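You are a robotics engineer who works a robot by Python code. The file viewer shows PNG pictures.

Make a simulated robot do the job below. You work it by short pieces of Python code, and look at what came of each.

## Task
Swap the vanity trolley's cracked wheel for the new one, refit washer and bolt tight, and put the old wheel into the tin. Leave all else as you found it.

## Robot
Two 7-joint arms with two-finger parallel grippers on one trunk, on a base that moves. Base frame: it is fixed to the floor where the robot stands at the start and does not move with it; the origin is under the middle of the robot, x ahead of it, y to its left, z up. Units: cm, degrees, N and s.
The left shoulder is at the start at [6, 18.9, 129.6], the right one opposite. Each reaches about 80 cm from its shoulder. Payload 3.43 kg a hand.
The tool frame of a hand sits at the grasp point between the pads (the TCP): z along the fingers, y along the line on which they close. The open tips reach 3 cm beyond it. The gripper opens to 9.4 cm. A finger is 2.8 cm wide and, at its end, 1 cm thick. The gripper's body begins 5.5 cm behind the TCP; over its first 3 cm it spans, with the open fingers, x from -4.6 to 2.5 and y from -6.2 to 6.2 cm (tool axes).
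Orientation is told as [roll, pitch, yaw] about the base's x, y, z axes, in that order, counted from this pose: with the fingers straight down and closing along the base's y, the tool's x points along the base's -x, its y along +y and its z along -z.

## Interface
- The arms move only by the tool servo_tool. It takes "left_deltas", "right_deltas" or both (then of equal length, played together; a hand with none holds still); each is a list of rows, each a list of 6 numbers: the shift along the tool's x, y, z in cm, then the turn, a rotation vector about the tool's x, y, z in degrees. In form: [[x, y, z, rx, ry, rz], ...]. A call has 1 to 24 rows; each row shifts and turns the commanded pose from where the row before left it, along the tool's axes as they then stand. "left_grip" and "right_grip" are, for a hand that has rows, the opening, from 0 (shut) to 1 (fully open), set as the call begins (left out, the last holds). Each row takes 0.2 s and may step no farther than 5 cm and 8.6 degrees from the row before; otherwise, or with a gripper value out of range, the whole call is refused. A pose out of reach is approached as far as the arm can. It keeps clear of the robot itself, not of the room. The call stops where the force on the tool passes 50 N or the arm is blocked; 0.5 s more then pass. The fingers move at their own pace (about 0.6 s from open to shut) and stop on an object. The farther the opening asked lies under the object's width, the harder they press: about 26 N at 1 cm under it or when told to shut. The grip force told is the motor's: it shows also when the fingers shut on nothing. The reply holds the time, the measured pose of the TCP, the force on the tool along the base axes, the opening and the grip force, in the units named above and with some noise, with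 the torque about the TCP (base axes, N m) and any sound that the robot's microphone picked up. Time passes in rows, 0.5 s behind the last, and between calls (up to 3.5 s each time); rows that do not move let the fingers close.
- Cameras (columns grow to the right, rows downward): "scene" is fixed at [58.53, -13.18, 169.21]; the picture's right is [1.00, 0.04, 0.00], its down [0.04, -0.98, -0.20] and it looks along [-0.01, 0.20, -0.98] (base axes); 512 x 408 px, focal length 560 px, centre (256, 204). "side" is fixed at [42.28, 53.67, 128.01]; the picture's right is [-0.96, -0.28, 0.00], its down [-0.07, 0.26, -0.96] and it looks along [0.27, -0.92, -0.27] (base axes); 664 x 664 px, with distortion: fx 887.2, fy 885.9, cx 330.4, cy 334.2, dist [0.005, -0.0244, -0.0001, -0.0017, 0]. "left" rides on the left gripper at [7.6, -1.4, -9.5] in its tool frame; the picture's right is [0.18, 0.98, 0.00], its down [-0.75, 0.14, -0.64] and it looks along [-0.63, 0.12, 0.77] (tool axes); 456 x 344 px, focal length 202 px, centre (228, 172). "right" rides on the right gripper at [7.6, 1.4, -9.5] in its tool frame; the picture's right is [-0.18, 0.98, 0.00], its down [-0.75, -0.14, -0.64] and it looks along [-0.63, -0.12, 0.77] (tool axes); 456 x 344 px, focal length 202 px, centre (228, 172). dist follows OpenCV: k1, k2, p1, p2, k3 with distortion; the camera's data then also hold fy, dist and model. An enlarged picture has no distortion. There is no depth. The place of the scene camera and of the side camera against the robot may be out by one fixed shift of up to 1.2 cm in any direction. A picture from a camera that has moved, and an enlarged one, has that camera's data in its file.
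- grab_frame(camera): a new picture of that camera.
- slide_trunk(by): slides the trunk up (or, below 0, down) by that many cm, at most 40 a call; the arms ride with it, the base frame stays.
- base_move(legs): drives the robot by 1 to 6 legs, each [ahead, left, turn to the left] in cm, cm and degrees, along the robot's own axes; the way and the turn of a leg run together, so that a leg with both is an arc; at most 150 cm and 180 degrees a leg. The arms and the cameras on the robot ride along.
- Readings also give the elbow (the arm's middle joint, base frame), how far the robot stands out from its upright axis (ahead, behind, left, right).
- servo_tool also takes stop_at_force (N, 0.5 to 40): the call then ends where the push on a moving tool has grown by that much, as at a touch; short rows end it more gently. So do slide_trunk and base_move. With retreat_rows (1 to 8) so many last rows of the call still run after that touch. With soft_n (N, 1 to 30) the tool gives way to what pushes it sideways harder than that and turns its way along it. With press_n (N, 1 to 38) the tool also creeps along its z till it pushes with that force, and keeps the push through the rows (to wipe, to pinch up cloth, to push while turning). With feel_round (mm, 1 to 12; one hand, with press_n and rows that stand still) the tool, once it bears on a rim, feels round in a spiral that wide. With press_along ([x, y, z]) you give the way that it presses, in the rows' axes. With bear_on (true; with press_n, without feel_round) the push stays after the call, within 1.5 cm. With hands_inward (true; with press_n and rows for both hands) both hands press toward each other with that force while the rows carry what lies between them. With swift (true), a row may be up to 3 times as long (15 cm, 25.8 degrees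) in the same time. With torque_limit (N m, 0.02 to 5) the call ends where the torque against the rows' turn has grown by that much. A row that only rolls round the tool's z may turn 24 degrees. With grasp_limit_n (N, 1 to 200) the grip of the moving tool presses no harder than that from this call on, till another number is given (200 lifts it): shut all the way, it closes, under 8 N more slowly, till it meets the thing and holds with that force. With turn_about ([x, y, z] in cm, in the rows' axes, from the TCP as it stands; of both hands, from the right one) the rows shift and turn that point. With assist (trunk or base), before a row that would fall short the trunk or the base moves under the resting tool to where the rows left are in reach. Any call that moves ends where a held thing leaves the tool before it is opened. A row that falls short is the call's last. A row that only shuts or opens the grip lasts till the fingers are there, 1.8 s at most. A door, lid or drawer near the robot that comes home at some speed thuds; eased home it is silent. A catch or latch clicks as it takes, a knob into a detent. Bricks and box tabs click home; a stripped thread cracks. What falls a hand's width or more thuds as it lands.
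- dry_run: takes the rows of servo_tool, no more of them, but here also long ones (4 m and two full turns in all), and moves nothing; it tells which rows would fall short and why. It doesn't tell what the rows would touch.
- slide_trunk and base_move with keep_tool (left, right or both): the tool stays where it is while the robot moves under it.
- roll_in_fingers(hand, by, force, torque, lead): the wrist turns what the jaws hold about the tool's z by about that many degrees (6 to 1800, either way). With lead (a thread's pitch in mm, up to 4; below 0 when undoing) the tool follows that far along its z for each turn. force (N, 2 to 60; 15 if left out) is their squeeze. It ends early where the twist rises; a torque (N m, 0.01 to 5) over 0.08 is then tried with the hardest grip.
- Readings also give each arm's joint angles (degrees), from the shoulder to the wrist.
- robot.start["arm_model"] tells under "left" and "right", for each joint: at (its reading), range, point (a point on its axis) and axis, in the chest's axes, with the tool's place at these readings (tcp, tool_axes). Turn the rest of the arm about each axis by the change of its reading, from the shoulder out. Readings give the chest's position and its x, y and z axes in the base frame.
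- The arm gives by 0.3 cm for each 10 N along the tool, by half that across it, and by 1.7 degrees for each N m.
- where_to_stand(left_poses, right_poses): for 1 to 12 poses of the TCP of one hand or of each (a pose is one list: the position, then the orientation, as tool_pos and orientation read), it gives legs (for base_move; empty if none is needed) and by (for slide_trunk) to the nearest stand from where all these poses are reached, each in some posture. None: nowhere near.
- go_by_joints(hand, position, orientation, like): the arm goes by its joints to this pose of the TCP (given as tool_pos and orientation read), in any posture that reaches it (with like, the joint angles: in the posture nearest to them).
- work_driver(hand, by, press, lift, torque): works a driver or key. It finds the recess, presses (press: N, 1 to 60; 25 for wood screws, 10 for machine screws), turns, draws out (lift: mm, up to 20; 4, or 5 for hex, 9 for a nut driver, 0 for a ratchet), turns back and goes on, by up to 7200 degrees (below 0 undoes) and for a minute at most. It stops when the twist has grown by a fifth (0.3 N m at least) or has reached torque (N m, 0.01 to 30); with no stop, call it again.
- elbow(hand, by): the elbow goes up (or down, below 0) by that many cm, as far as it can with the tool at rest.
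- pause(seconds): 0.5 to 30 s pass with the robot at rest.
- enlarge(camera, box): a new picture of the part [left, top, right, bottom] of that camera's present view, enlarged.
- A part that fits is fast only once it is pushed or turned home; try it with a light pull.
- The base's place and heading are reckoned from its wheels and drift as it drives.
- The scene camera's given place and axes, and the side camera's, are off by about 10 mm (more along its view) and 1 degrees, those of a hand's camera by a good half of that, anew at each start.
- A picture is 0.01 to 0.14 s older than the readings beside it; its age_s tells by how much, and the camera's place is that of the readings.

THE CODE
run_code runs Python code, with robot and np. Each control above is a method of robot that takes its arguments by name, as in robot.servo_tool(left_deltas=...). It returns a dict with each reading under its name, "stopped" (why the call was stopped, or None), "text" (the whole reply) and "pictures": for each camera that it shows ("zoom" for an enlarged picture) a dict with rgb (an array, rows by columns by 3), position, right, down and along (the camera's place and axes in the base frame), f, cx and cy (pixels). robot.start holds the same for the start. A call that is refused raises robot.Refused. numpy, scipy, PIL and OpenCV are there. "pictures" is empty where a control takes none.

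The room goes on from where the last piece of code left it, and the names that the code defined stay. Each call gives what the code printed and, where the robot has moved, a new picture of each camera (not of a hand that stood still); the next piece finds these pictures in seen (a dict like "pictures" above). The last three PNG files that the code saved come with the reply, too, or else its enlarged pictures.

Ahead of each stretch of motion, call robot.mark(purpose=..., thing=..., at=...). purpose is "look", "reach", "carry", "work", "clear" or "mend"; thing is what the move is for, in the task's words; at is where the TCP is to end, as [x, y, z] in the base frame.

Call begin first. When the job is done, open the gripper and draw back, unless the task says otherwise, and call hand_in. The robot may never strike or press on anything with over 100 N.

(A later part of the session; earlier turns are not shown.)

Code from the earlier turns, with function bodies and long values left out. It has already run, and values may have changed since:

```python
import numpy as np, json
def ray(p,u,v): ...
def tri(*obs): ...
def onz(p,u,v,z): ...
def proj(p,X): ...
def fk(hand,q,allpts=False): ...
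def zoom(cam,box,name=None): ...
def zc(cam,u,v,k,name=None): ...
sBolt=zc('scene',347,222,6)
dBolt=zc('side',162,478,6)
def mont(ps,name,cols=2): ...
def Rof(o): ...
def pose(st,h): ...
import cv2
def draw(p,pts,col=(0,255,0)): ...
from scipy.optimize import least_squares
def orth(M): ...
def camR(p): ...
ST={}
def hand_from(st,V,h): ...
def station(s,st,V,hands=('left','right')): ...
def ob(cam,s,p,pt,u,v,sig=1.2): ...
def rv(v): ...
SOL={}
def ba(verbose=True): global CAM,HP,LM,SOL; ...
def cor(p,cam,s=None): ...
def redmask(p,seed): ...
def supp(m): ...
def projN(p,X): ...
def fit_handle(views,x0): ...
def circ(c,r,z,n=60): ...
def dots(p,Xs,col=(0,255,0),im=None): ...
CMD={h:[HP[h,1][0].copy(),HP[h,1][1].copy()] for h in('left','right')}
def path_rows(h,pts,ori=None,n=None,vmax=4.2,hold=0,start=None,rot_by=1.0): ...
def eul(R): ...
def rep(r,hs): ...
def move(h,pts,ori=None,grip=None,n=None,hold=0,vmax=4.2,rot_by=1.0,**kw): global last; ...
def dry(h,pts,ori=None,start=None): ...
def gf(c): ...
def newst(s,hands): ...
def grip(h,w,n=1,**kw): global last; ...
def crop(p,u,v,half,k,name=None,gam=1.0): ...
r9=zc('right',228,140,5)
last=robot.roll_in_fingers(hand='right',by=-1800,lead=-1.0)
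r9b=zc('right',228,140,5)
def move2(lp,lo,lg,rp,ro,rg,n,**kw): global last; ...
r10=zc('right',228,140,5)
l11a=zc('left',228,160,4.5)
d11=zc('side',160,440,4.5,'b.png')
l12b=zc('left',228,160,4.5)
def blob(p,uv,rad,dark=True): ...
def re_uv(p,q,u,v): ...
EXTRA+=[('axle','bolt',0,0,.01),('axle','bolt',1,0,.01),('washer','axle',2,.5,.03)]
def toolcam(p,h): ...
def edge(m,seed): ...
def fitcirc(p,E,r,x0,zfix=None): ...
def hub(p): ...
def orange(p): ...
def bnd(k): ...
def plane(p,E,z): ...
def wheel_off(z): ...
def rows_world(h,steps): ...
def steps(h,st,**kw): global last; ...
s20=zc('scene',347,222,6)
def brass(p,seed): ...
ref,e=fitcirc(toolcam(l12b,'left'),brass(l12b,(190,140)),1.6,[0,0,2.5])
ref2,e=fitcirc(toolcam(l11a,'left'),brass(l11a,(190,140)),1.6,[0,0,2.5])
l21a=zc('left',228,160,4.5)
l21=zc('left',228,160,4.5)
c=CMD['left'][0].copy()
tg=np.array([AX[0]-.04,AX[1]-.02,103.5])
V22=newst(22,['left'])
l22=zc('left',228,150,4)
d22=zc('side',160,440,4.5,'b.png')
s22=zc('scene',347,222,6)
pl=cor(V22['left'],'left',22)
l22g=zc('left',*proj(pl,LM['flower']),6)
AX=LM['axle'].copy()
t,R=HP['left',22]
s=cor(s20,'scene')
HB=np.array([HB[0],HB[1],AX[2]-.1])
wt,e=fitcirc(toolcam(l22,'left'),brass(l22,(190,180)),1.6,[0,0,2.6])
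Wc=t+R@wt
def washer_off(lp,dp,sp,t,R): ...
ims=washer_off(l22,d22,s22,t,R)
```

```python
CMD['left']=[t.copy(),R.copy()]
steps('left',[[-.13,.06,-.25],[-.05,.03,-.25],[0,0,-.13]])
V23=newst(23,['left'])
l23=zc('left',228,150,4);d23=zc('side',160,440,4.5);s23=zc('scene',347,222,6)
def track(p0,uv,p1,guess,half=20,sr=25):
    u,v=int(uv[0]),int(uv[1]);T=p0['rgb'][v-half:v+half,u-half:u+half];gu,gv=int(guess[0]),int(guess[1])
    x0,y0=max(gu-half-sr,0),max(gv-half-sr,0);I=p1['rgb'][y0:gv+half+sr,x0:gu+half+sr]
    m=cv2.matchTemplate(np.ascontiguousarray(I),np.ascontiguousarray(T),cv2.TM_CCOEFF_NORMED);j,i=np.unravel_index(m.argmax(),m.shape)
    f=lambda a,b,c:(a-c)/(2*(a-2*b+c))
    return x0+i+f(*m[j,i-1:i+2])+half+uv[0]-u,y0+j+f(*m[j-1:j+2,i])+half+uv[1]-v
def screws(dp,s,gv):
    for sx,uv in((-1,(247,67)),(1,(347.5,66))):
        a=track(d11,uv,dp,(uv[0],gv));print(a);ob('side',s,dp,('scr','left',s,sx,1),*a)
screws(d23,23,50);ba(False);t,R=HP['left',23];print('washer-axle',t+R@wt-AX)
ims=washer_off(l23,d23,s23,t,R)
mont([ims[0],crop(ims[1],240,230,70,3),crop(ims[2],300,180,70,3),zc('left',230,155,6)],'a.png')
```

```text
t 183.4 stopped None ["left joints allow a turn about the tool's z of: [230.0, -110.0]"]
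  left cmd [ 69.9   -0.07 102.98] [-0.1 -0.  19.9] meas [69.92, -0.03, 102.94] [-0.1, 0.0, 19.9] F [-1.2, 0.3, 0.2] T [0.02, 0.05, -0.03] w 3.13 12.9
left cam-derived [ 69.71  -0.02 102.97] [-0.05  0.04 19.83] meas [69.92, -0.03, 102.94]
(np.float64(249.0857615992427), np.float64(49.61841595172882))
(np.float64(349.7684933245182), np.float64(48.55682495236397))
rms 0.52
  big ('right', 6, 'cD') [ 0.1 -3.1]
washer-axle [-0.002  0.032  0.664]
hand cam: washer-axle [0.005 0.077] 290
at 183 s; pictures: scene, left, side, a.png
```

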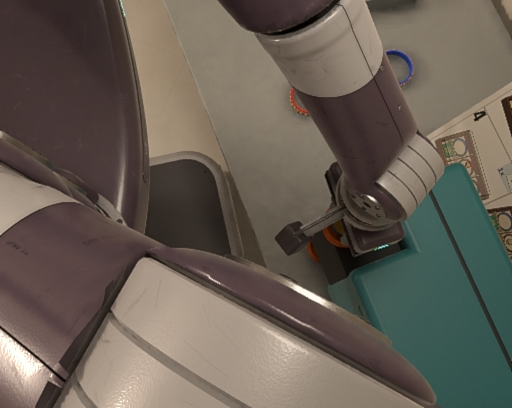

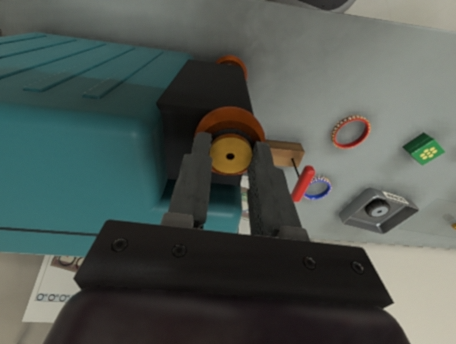

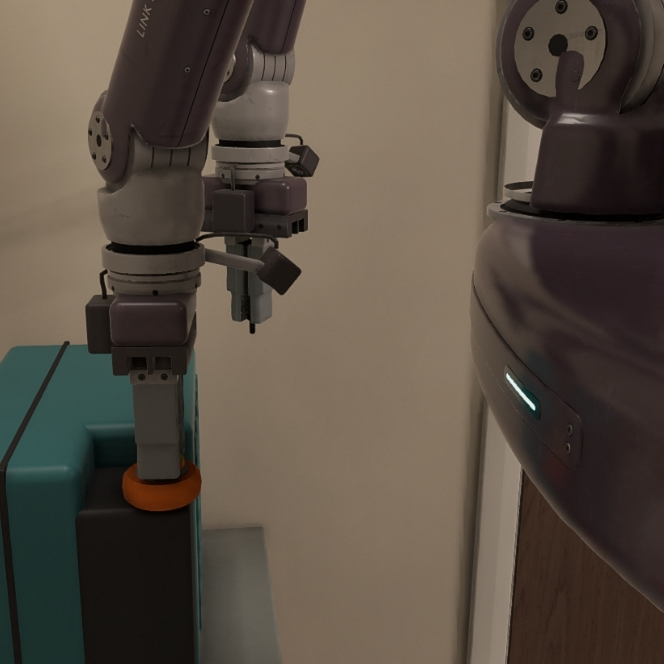

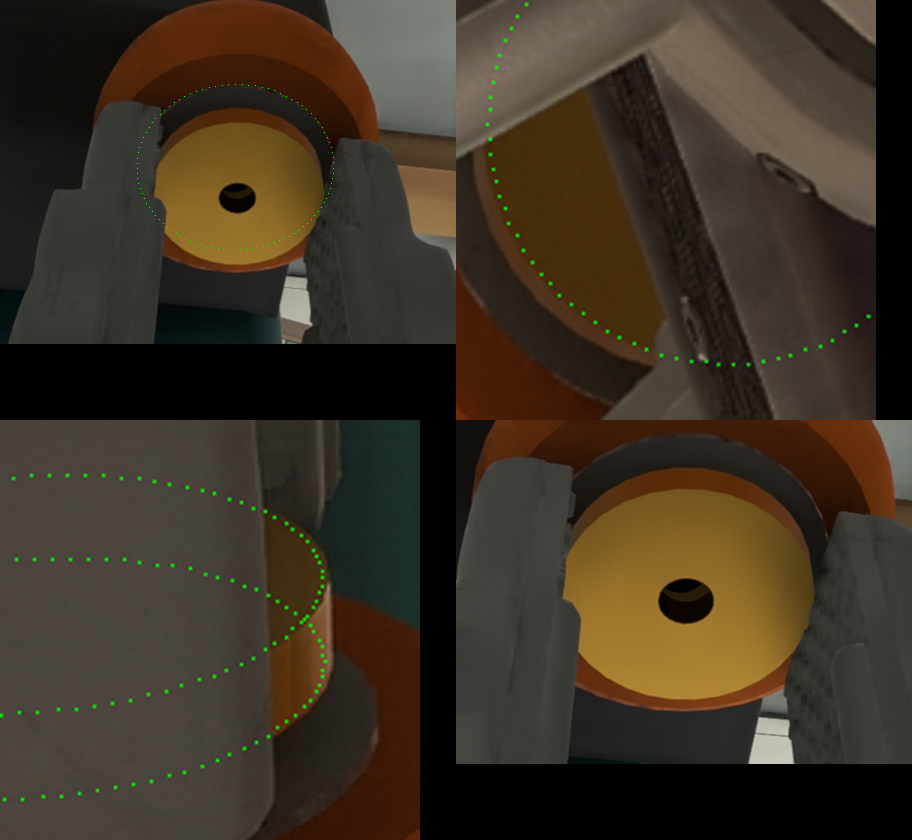

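```python
CMD['left']=[t.copy(),R.copy()]
steps('left',[[.015,-.03,-.08],[0,0,-.08],[0,0,-.06]],stop_at_force=2.5)
V24=newst(24,['left'])
l24=zc('left',228,150,4);d24=zc('side',160,440,4.5);s24=zc('scene',347,222,6)
screws(d24,24,60);ba(False);t,R=HP['left',24];print('washer-axle',t+R@wt-AX)
ims=washer_off(l24,d24,s24,t,R)
l24b=zc('left',228,160,4.5)
mont([crop(ims[1],240,230,70,3),crop(ims[2],300,180,70,3),crop(l24b,238,157,35,6,gam=.6),crop(l11a,238,159,35,6,gam=.6)],'a.png')
```

```text
t 184.3 stopped None ["left joints allow a turn about the tool's z of: [230.0, -110.0]"]
  left cmd [ 69.86  -0.05 102.76] [-0.1  0.  19.9] meas [69.78, -0.12, 102.91] [-0.1, -0.1, 19.9] F [-0.1, 1.0, -0.8] T [0.0, 0.01, -0.02] w 3.13 12.8
left cam-derived [ 69.9   -0.06 102.77] [-0.17  0.04 19.89] meas [69.78, -0.12, 102.91]
(np.float64(253.88605803996325), np.float64(54.99078226555139))
(np.float64(354.440192386508), np.float64(53.95245083421469))
rms 0.51
  big ('right', 6, 'cD') [ 0.1 -3.1]
washer-axle [-0.017 -0.059  0.552]
hand cam: washer-axle [-0.014 -0.028] 253
at 184 s; pictures: scene, side, a.png
```

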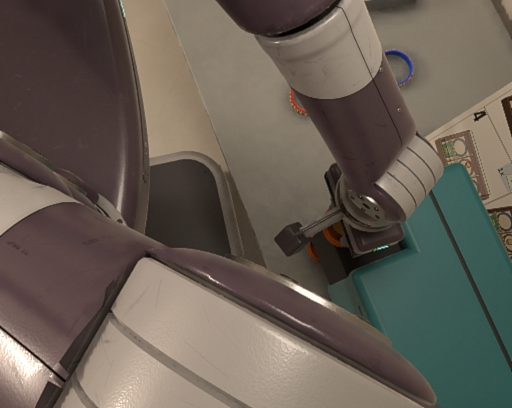

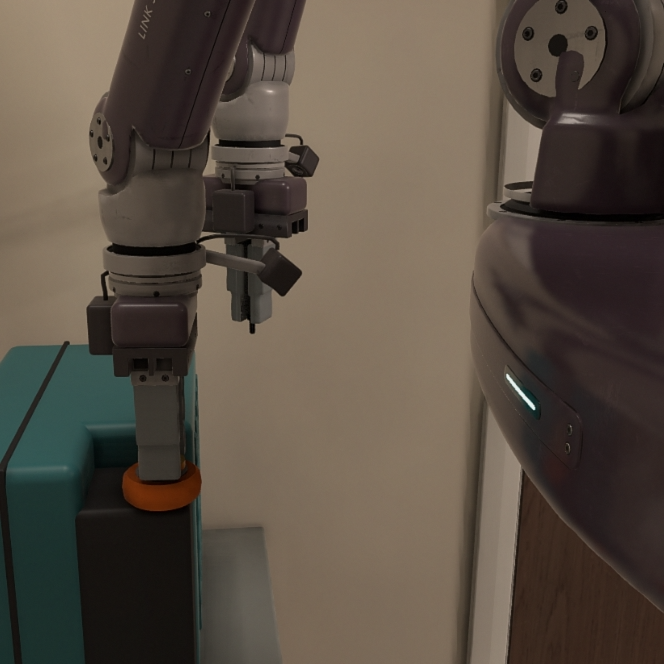

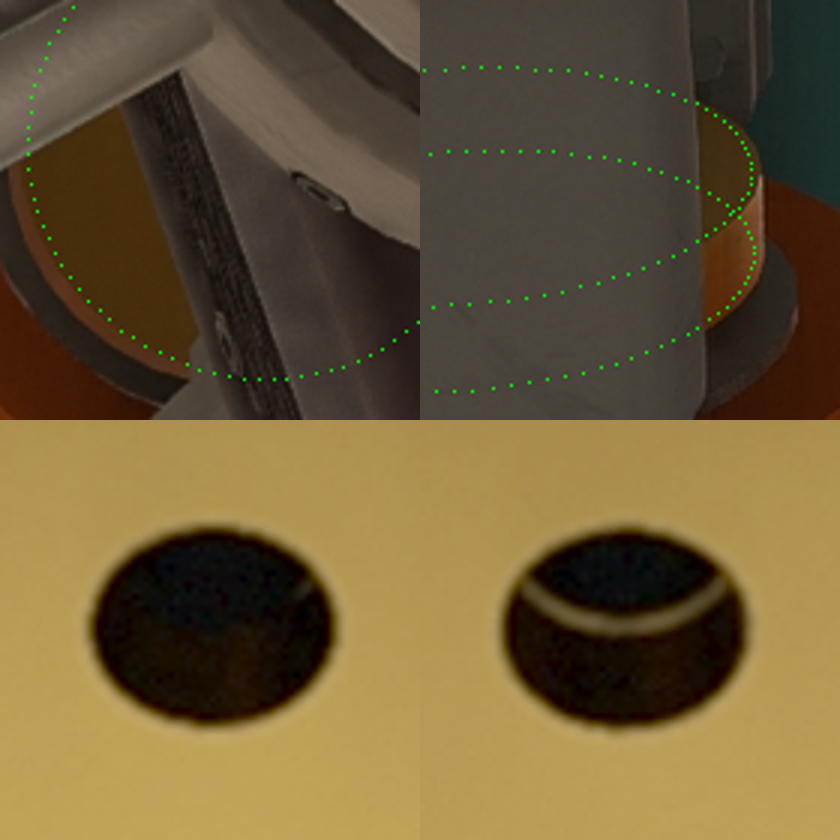

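```python
CMD['left']=[t.copy(),R.copy()]
steps('left',[[.02,.015,-.05]])
l25=zc('left',228,150,4);d25=zc('side',160,440,4.5);s25=zc('scene',347,222,6);l25b=zc('left',228,160,4.5)
V25=newst(25,['left']);screws(d25,25,60);ba(False);t,R=HP['left',25];off=t+R@wt-AX;print('washer-axle',off)
ims=washer_off(l25,d25,s25,t,R)
if np.linalg.norm(off[:2]+[-.03,0])<.07:
    robot.mark(purpose='clear',thing='washer',at=[float(v) for v in t])
    grip('left',4.4)
l26=zc('left',228,160,4.5)
mont([l26,l11a,crop(l25b,238,157,35,6,gam=.6),crop(l26,238,157,35,6,gam=.6)],'a.png')
```

```text
t 184.6 stopped None ["left joints allow a turn about the tool's z of: [230.0, -110.0]"]
  left cmd [ 69.85  -0.09 102.82] [-0.1 -0.  19.9] meas [69.68, 0.03, 102.88] [-0.1, -0.1, 19.9] F [1.4, 0.3, 0.0] T [-0.03, 0.01, -0.01] w 3.13 12.5
left cam-derived [ 69.6    0.02 102.75] [-0.12 -0.02 19.81] meas [69.68, 0.03, 102.88]
(np.float64(257.09266916662455), np.float64(60.28567826747894))
(np.float64(357.62962163984776), np.float64(59.28577616810799))
rms 0.51
  big ('right', 6, 'cD') [ 0.1 -3.1]
washer-axle [-0.152  0.09   0.525]
hand cam: washer-axle [-0.091 -0.011] 244
at 185 s; pictures: scene, side, a.png
```

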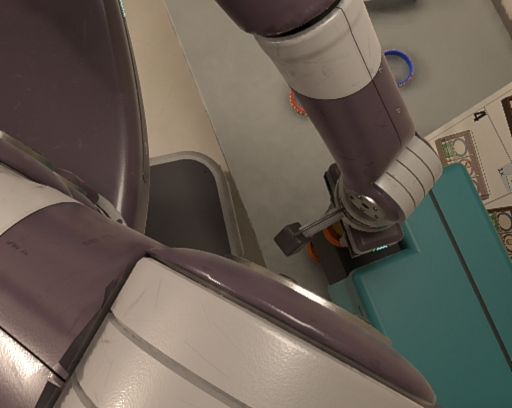

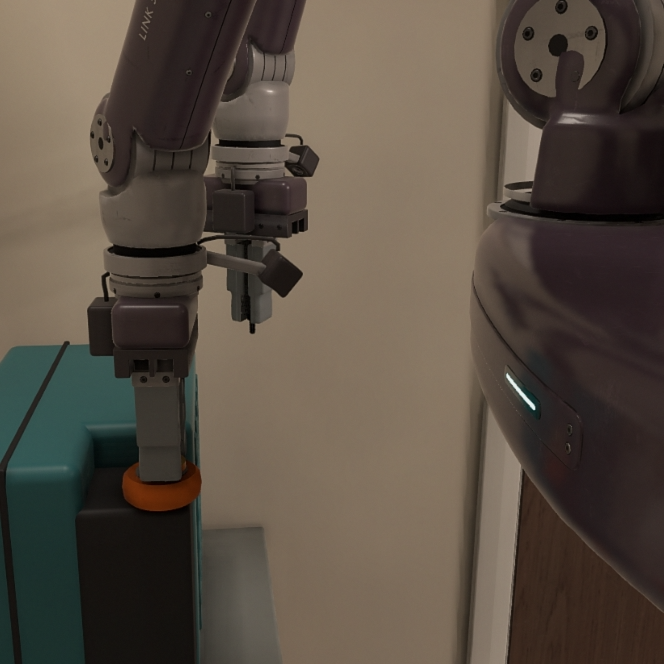

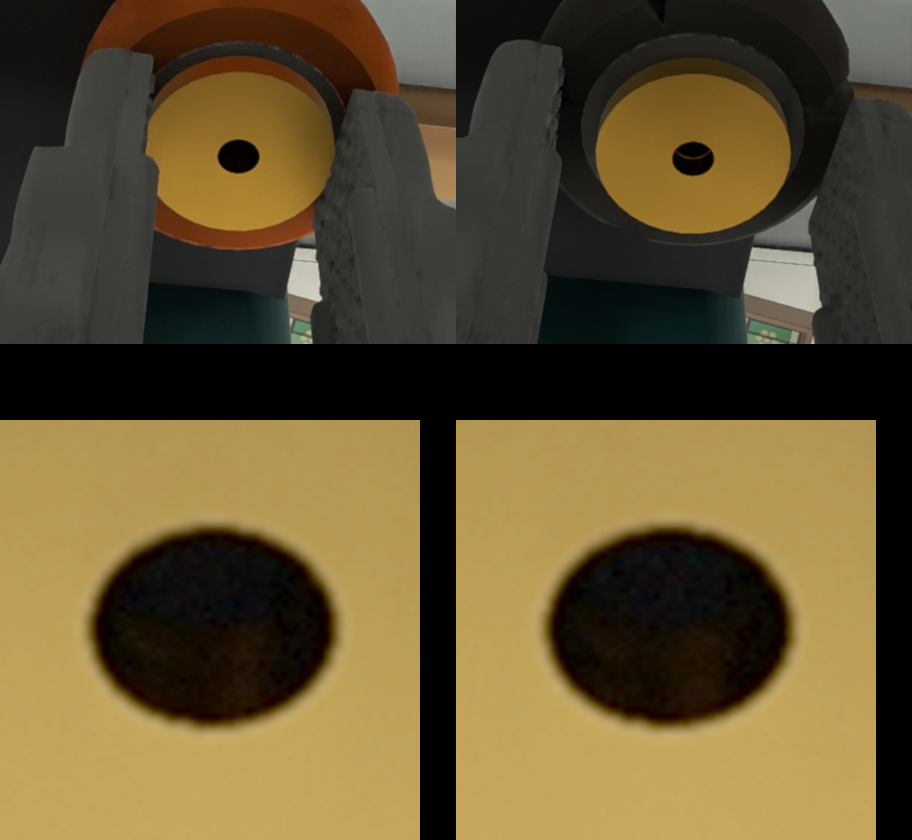

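```python
def washer_now():
    lp=zc('left',228,150,4);dp=zc('side',162,478,6);sp=zc('scene',347,222,6);dq=zc('side',160,440,4.5)
    print('screw',track(d11,(247,67),dq,(250,60)))
    R=CMD['left'][1];t=AX+[0,0,.5]-R@wt
    ims=washer_off(lp,dq,sp,t,R)
    dd=dots(cor(dp,'side'),[circ(AX,1.6,AX[2]+.5,150),circ(AX,1.6,AX[2],150)])
    mont([crop(ims[1],225,235,55,4,gam=.7),crop(dd,450,250,55,4,gam=.7),crop(dots(cor(sBolt,'scene'),[circ(AX,1.6,AX[2]+.5,100)]),225,235,55,4),crop(dots(cor(dBolt,'side'),[circ(AX,1.6,AX[2]+.5,150),circ(AX,1.6,AX[2],150)]),450,250,55,4,gam=.7)],'a.png')
washer_now()
```

```text
screw (np.float64(257.09102445840836), np.float64(60.28449961543083))
hand cam: washer-axle [-0.057 -0.043] 258
at 185 s; pictures: a.png
```

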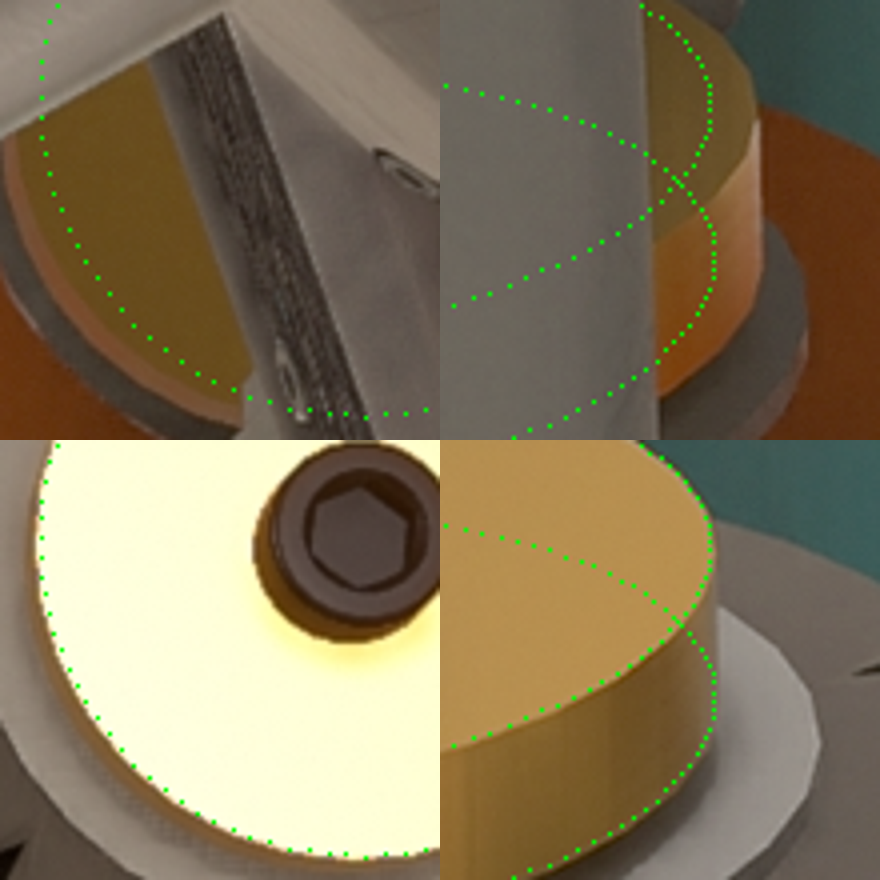

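```python
robot.mark(purpose='carry',thing='washer',at=[float(AX[0]),float(AX[1]),102.8])
steps('left',[[.095,.012,0],[0,0,0]])
washer_now()
```

```text
t 185.1 stopped None ["left joints allow a turn about the tool's z of: [230.0, -110.0]"]
  left cmd [ 69.94  -0.08 102.82] [-0.1 -0.  19.9] meas [69.96, -0.04, 102.71] [-0.1, -0.1, 19.9] F [0.5, 0.8, 3.5] T [0.06, -0.01, 0.04] w 3.13 13.2
screw (np.float64(248.9743955451995), np.float64(62.062978848814964))
hand cam: washer-axle [0.005 0.069] 318
at 185 s; pictures: scene, side, a.png
```

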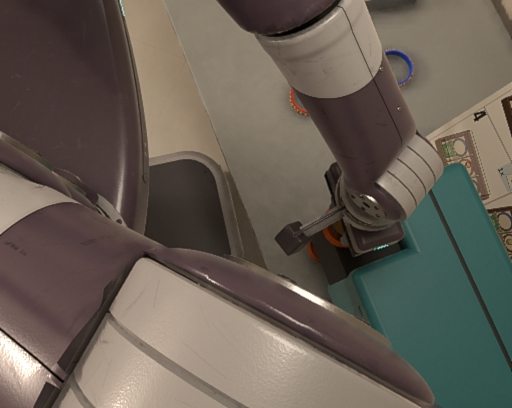

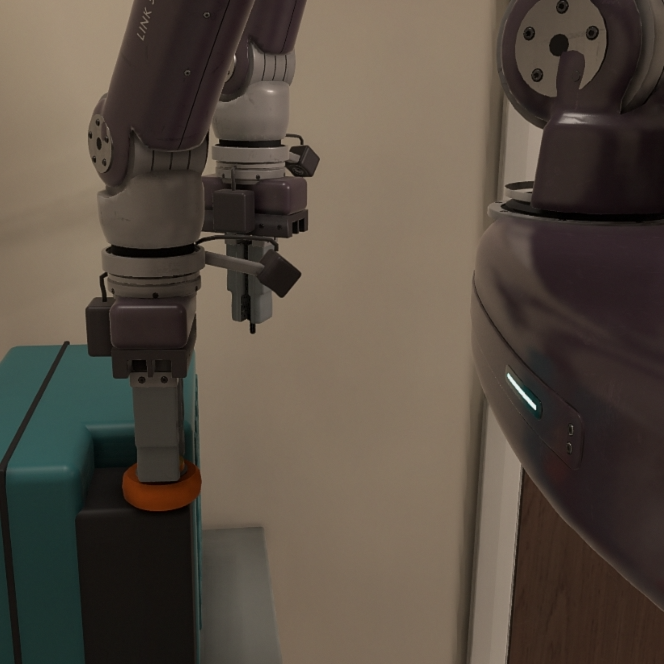

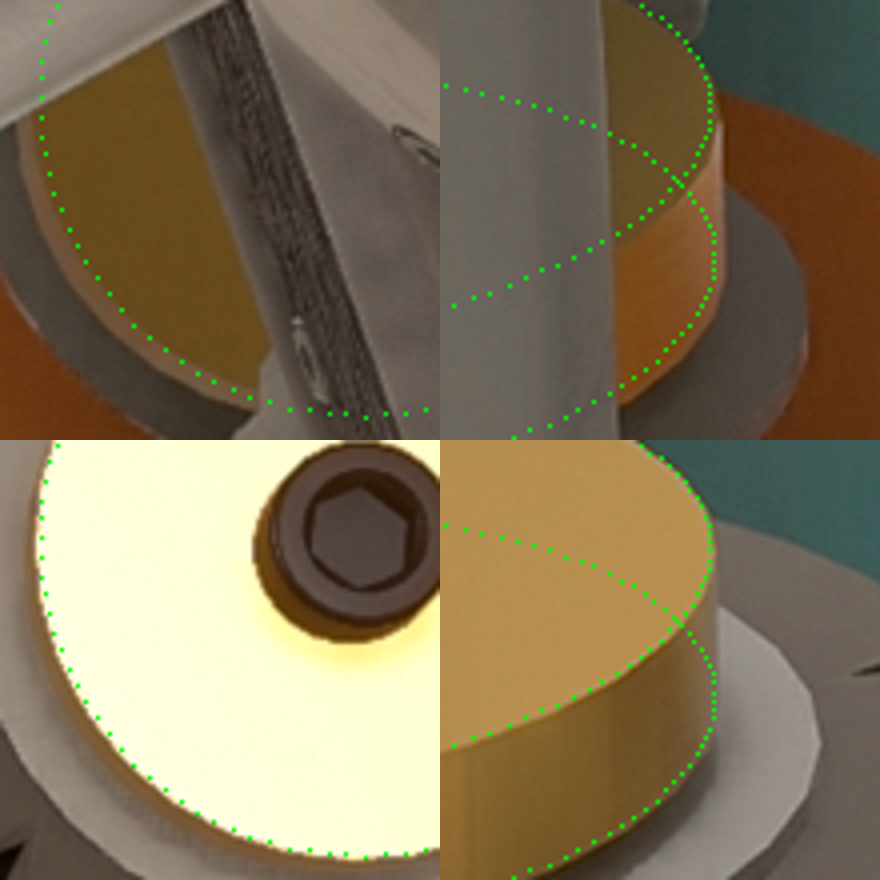

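```python
robot.mark(purpose='clear',thing='washer',at=[64.5,32,114])
grip('left',4.4)
washer_now()
l26=zc('left',228,160,4.5)
mont([l26,l11a,crop(l26,238,157,35,6,gam=.6),crop(l11a,238,159,35,6,gam=.6)],'b.png')
r26=zc('right',228,140,5);mont([r26,r10],'c.png');print(last['right_tool_pos'],last['right_orientation'],last['right_gripper_width'],last['right_grip_force'])
```

```text
t 185.7 stopped None ["left joints allow a turn about the tool's z of: [230.0, -110.0]"]
  left cmd [ 69.94  -0.08 102.82] [-0.1 -0.  19.9] meas [69.79, 0.02, 102.68] [0.0, 0.0, 19.9] F [0.3, 0.1, -0.9] T [0.01, 0.02, 0.02] w 4.45 0.1
screw (np.float64(240.17305313050747), np.float64(82.65489122271538))
hand cam: washer-axle [0.005 0.053] 371
[71.02, -21.91, 108.36] [0.0, 0.1, 85.2] 0.87 16.3
at 186 s; pictures: scene, left, side, a.png, b.png, c.png
```

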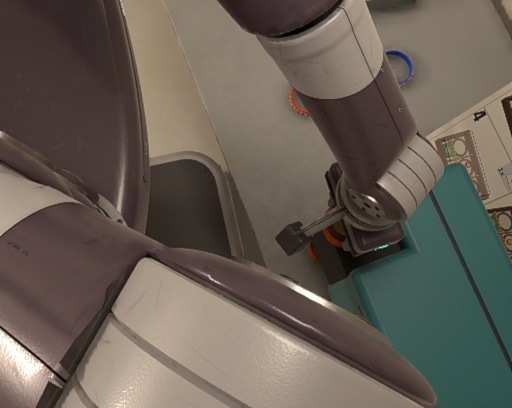

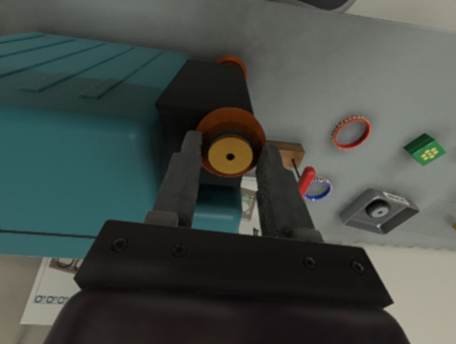

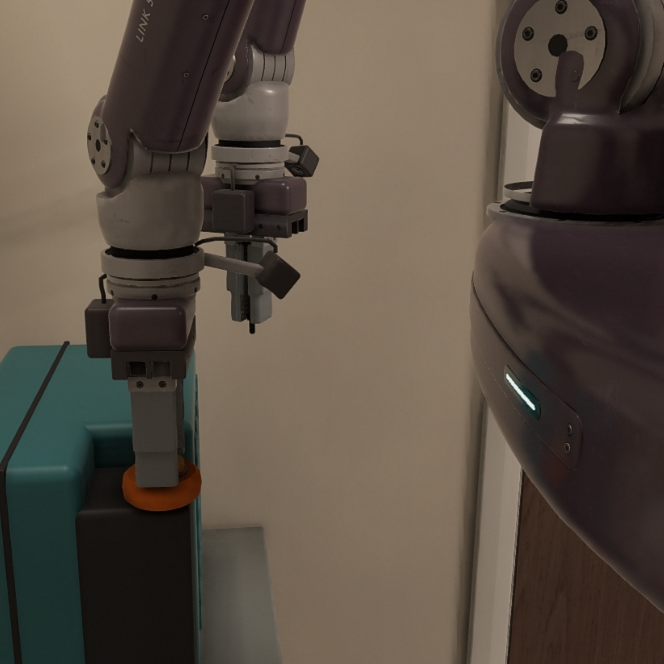

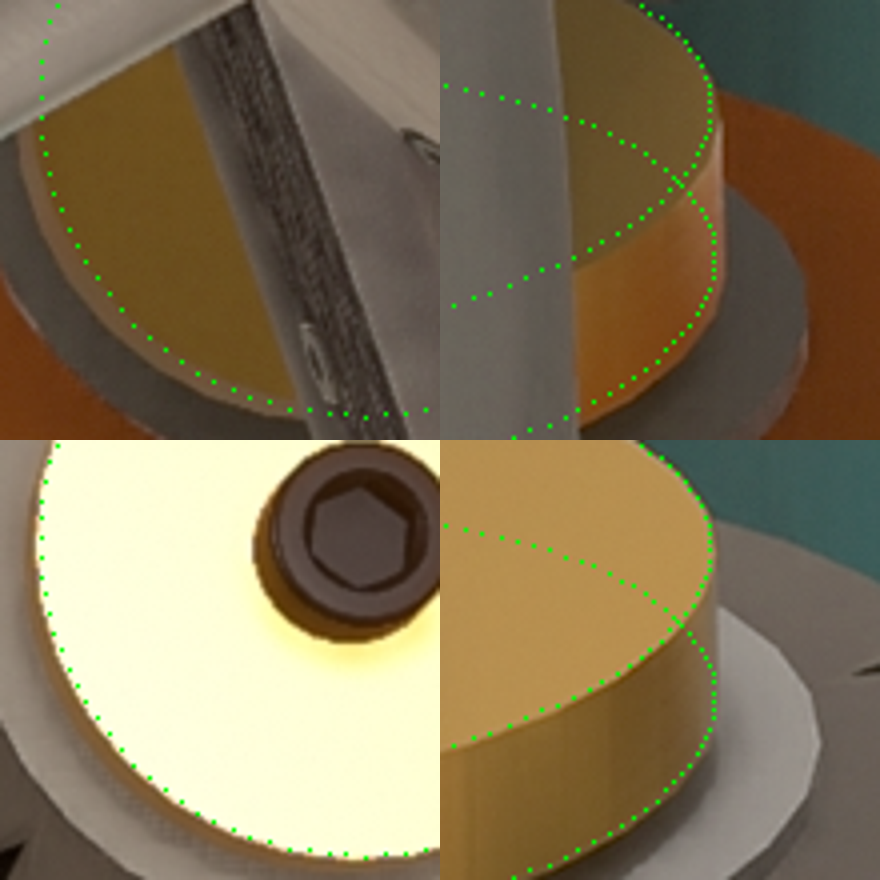

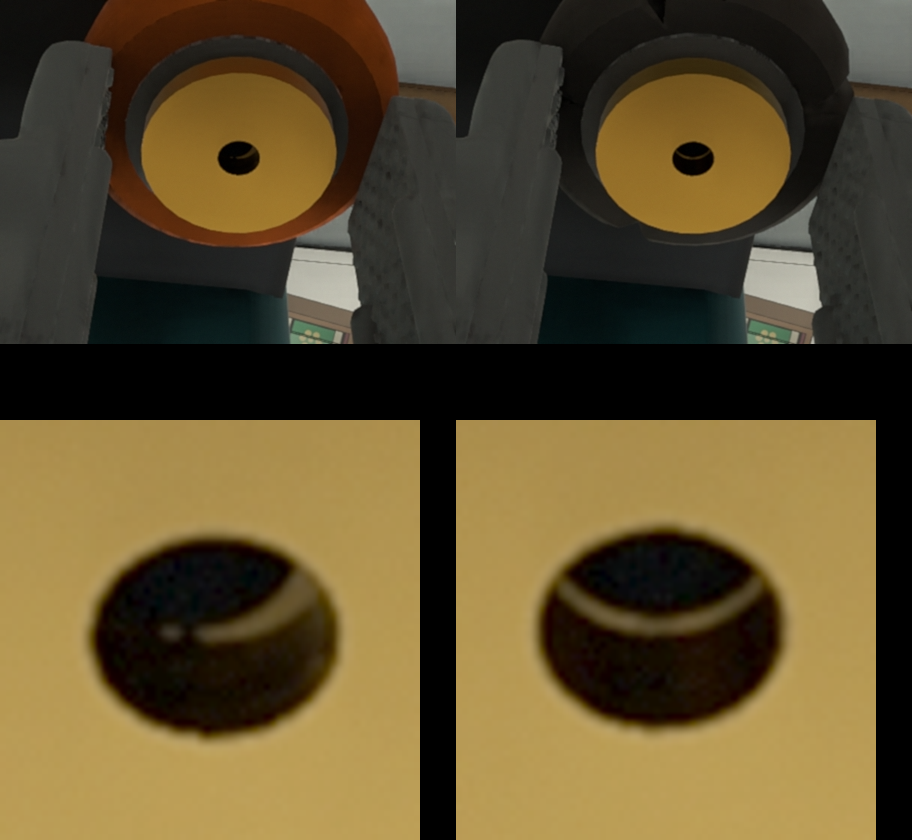

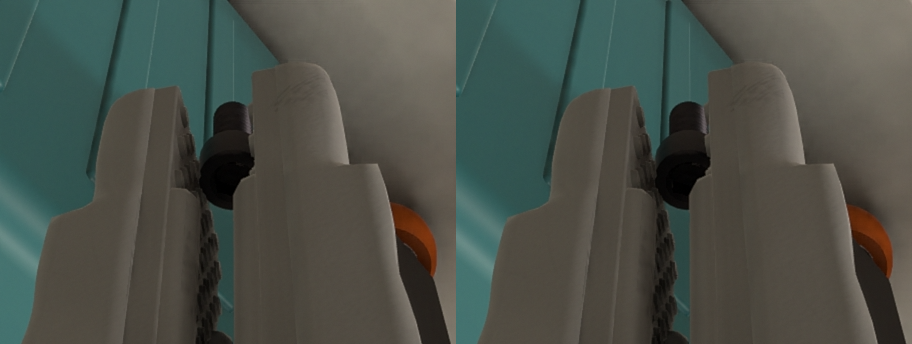

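```python
CMD['left']=[np.array([69.85,0,102.72]),Rof([0,0,19.9])];c=CMD['left'][0].copy()
CMD['right']=[np.array([71.01,-21.98,108.41]),Rof([0.03,.1,85.18])]
robot.mark(purpose='carry',thing='bolt',at=[float(AX[0]),float(AX[1]),103.8])
move2([[c[0],c[1],108],[c[0],c[1]+2,110],[66,22,114],[64.5,32,114]],[0,0,15],None,[[70.5,-12,110],[AX[0],AX[1],109],[AX[0],AX[1],105.2]],[0,0,27],None,15)
V27=newst(27,['right','left'])
r27=zc('right',228,130,6);d27=zc('side',162,440,6,'b.png');d27b=zc('side',160,400,4.5)
mont([r27,crop(r27,235,150,57,3,gam=.55)],'a.png')
```

```text
every row is in reach
t 189.7 stopped None ["left joints allow a turn about the tool's z of: [180.0, -160.0]", "right joints allow a turn about the tool's z of: [180.0, -160.0]"]
  left cmd [ 64.5  32.  114. ] [ 0.  0. 15.] meas [64.26, 31.98, 113.99] [0.1, -0.4, 15.6] F [-0.4, 0.2, 0.3] T [0.04, -0.02, 0.0] w 4.45 0.1
  right cmd [ 69.9   -0.05 105.2 ] [ 0.  0. 27.] meas [69.95, 0.07, 105.15] [0.0, 0.2, 27.1] F [-0.4, -0.4, 0.0] T [0.01, 0.0, 0.01] w 0.87 15.7
right cam-derived [ 70.01   0.19 105.17] [ 0.08  0.19 27.15] meas [69.95, 0.07, 105.15]
left cam-derived [ 64.28  32.12 114.01] [ 0.08 -0.34 15.51] meas [64.26, 31.98, 113.99]
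at 190 s; pictures: scene, right, left, side, b.png, a.png
```

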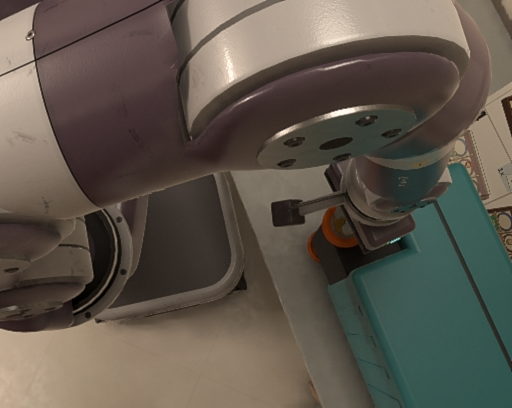

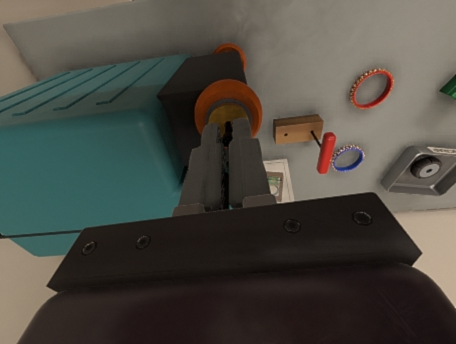

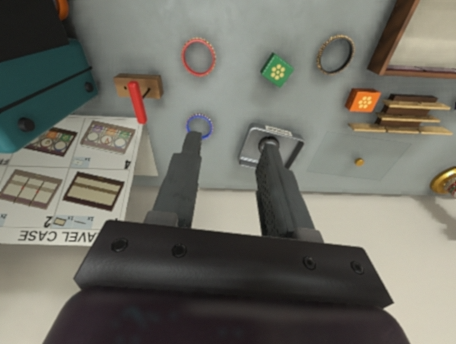

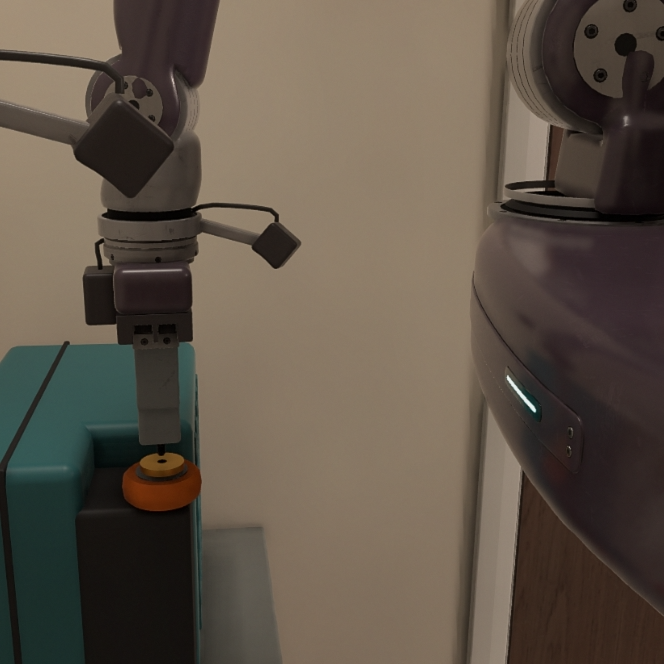

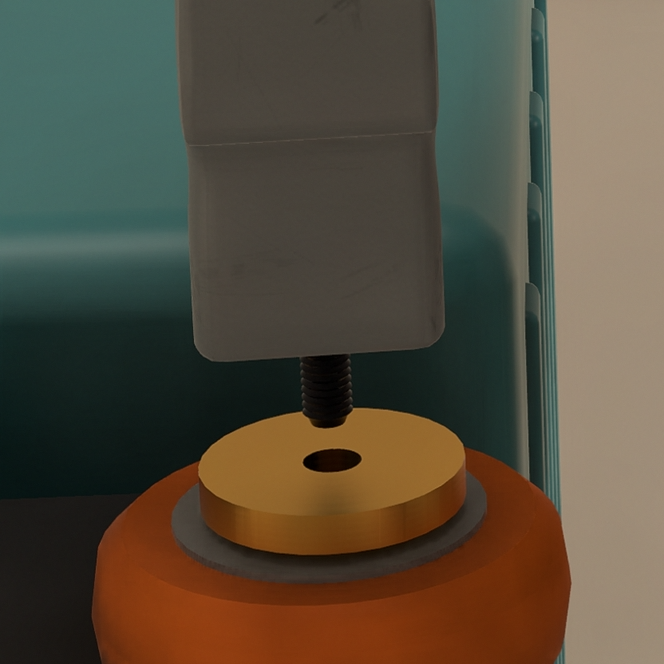

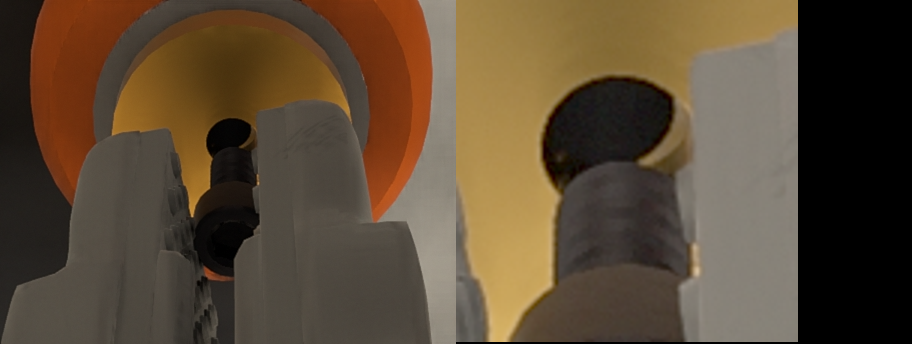

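```python
r27k=zc('right',300,130,6)
for sx,uv in((-1,(247,67)),(1,(347.5,66))):
    t,R=ST['right',27][:2];g=SOL['scr',0];gs=proj(cor(d27b,'side'),t+R@np.array([sx*g[0],.435+g[1],g[2]]))
    a=track(d11,uv,d27b,gs,half=16,sr=15);ob('side',27,d27b,('scr','right',27,sx,1),*a)
ob('right',27,r27,'washer2',232,140.5,1.5);ob('side',27,d27,'washer2',332,460,.8);EXTRA.append(('washer2','washer',2,0,.01))
ba(False);t,R=HP['right',27];AX=LM['axle'].copy()
p=cor(r27,'right',27);d=cor(d27,'side')
tip,e=tri((p,233,166),(d,327.3,414));h,e2=tri((p,232,140.5),(d,332,460))
print(t,eul(R),'tip-hole',tip-h,e,e2,'hole-axle',h-AX,'tip in tool',R.T@(tip-t))
print(proj(d,tip),proj(d,tip+[0,0,.7]))
r27n=zc('right',228,130,6);d27n=zc('side',162,440,6)
mont([crop(dots(cor(r27n,'right',27),[circ(tip,.29,tip[2],40),circ(h,.35,h[2],40)]),235,150,57,4,gam=.55),crop(dots(cor(d27n,'side'),[circ(tip,.29,tip[2],40),circ(h,.35,h[2],40),circ(tip,.29,tip[2]+.6,40)]),330,420,57,4,gam=.55),draw(cor(r27k,'right',27),[LM[k] for k in('h1','h2','cA','cB','cC','bA','bC')])],'a.png')
```

```text
rms 0.5
  big ('right', 6, 'cD') [ 0.1 -3.1]
[ 69.96    0.071 105.17 ] [ 0.042  0.205 27.125] tip-hole [0.03 0.02 0.62] [0.01 0.01] [0. 0.] hole-axle [-0.036  0.052  0.506] tip in tool [ 0.065 -0.008  4.36 ]
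[326.741 413.267] [324.747 359.96 ]
at 190 s; pictures: a.png
```

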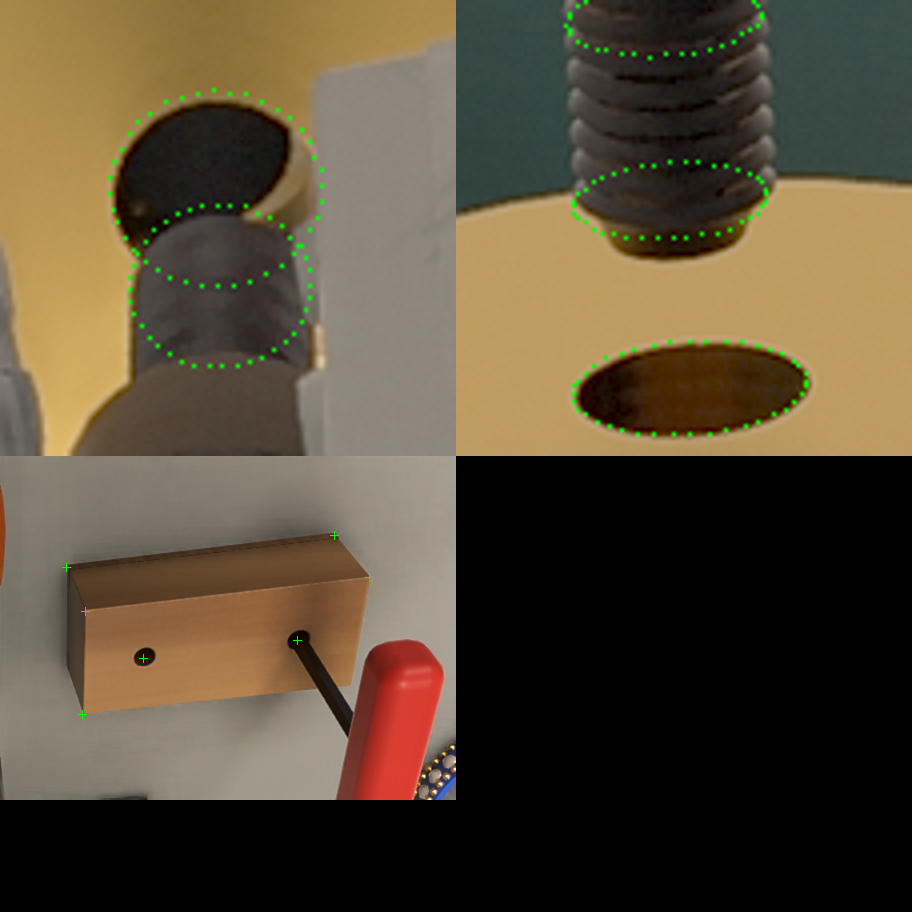

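```python
CMD['right']=[t.copy(),R.copy()]
r=steps('right',[[-.01,-.05,-.2],[0,0,-.2],[0,0,-.2],[0,0,-.2],[0,0,-.17],[0,0,-.15],[0,0,-.15],[0,0,-.12],[0,0,-.1],[0,0,-.1],[0,0,-.1]],stop_at_force=3)
V28=newst(28,['right'])
r28=zc('right',228,140,5);d28=zc('side',162,440,6,'b.png');d28b=zc('side',160,400,4.5)
for sx,uv in((-1,(247,67)),(1,(347.5,66))):
    t,R=ST['right',28][:2];g=SOL['scr',0];gs=proj(cor(d28b,'side'),t+R@np.array([sx*g[0],.435+g[1],g[2]]))
    a=track(d11,uv,d28b,gs,half=16,sr=15);ob('side',28,d28b,('scr','right',28,sx,1),*a)
ba(False);print(HP['right',28][0])
mont([r28,r9b],'a.png')
```

```text
t 192.2 stopped stopped in row 10 (right hand): the force on the tool changed by as much as was asked; the commanded pose now lies on the row's line, as far along as the tool got ["right joints allow a turn about the tool's z of: [180.0, -160.0]", "stopped in row 10 (right hand): the force on the tool changed by as much as was asked; the commanded pose now lies on the row's line, as far along as the tool got"]
  right cmd [ 69.95   0.02 103.48] [ 0.   0.2 27.1] meas [70.03, 0.03, 103.89] [0.0, 0.2, 27.1] F [-0.5, 1.6, 0.5] T [-0.01, 0.0, 0.0] w 0.87 15.7
right cam-derived [ 70.08   0.03 103.83] [ 0.01  0.16 27.17] meas [70.03, 0.03, 103.89]
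rms 0.5
  big ('right', 6, 'cD') [ 0.1 -3.1]
[ 69.955   0.008 103.794]
at 192 s; pictures: scene, right, side, b.png, a.png
```

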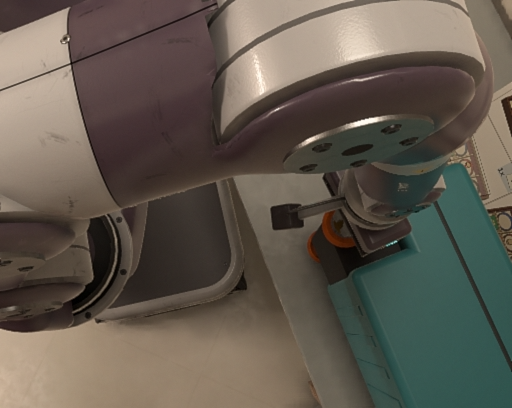

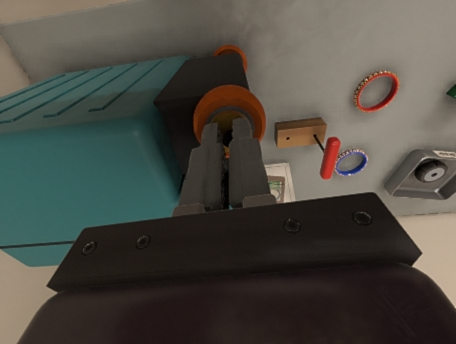

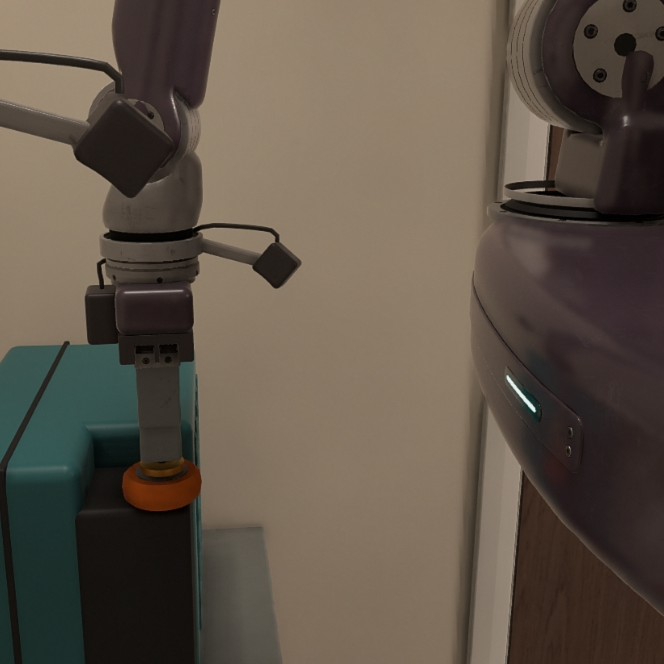

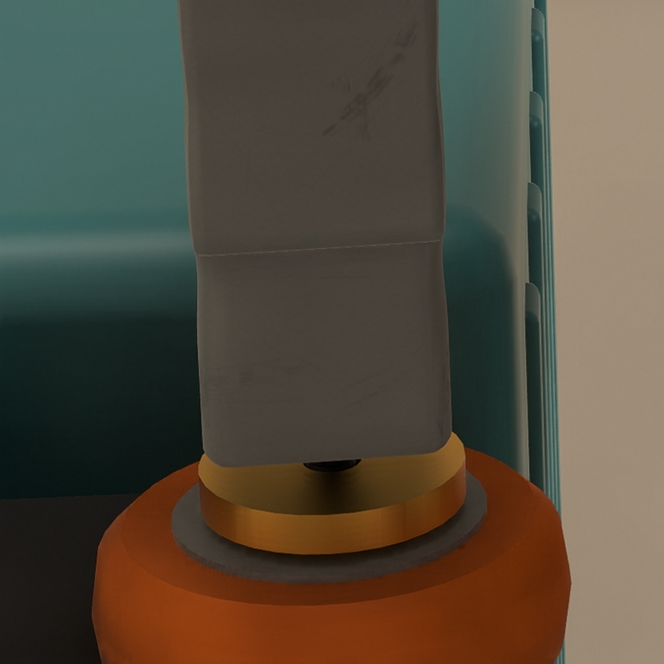

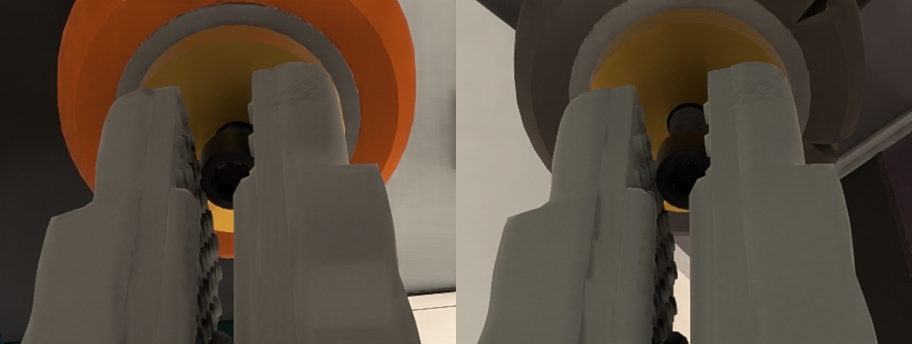

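```python
robot.mark(purpose='work',thing='bolt',at=[float(AX[0]),float(AX[1]),103.3])
last=robot.roll_in_fingers(hand='right',by=1800,lead=1.0)
rep(last,['right'])
V29=newst(29,['right'])
r29=zc('right',228,140,5);mont([r29,r9],'a.png')
d29=zc('side',160,440,6,'b.png')
```

```text
t 252.8 stopped None ['fingers rolled: 1780.0', 'strokes: 11']
  right cmd [ 69.95   0.02 103.48] [ 0.   0.2 27.1] meas [69.95, 0.13, 103.44] [0.2, -0.7, -134.4] F [0.4, -0.6, 0.6] T [-0.02, -0.03, 0.0] w 1.6 0.1
right cam-derived [ 70.     0.04 103.35] [   0.29   -0.7  -134.28] meas [69.95, 0.13, 103.44]
at 253 s; pictures: scene, right, side, a.png, b.png
```

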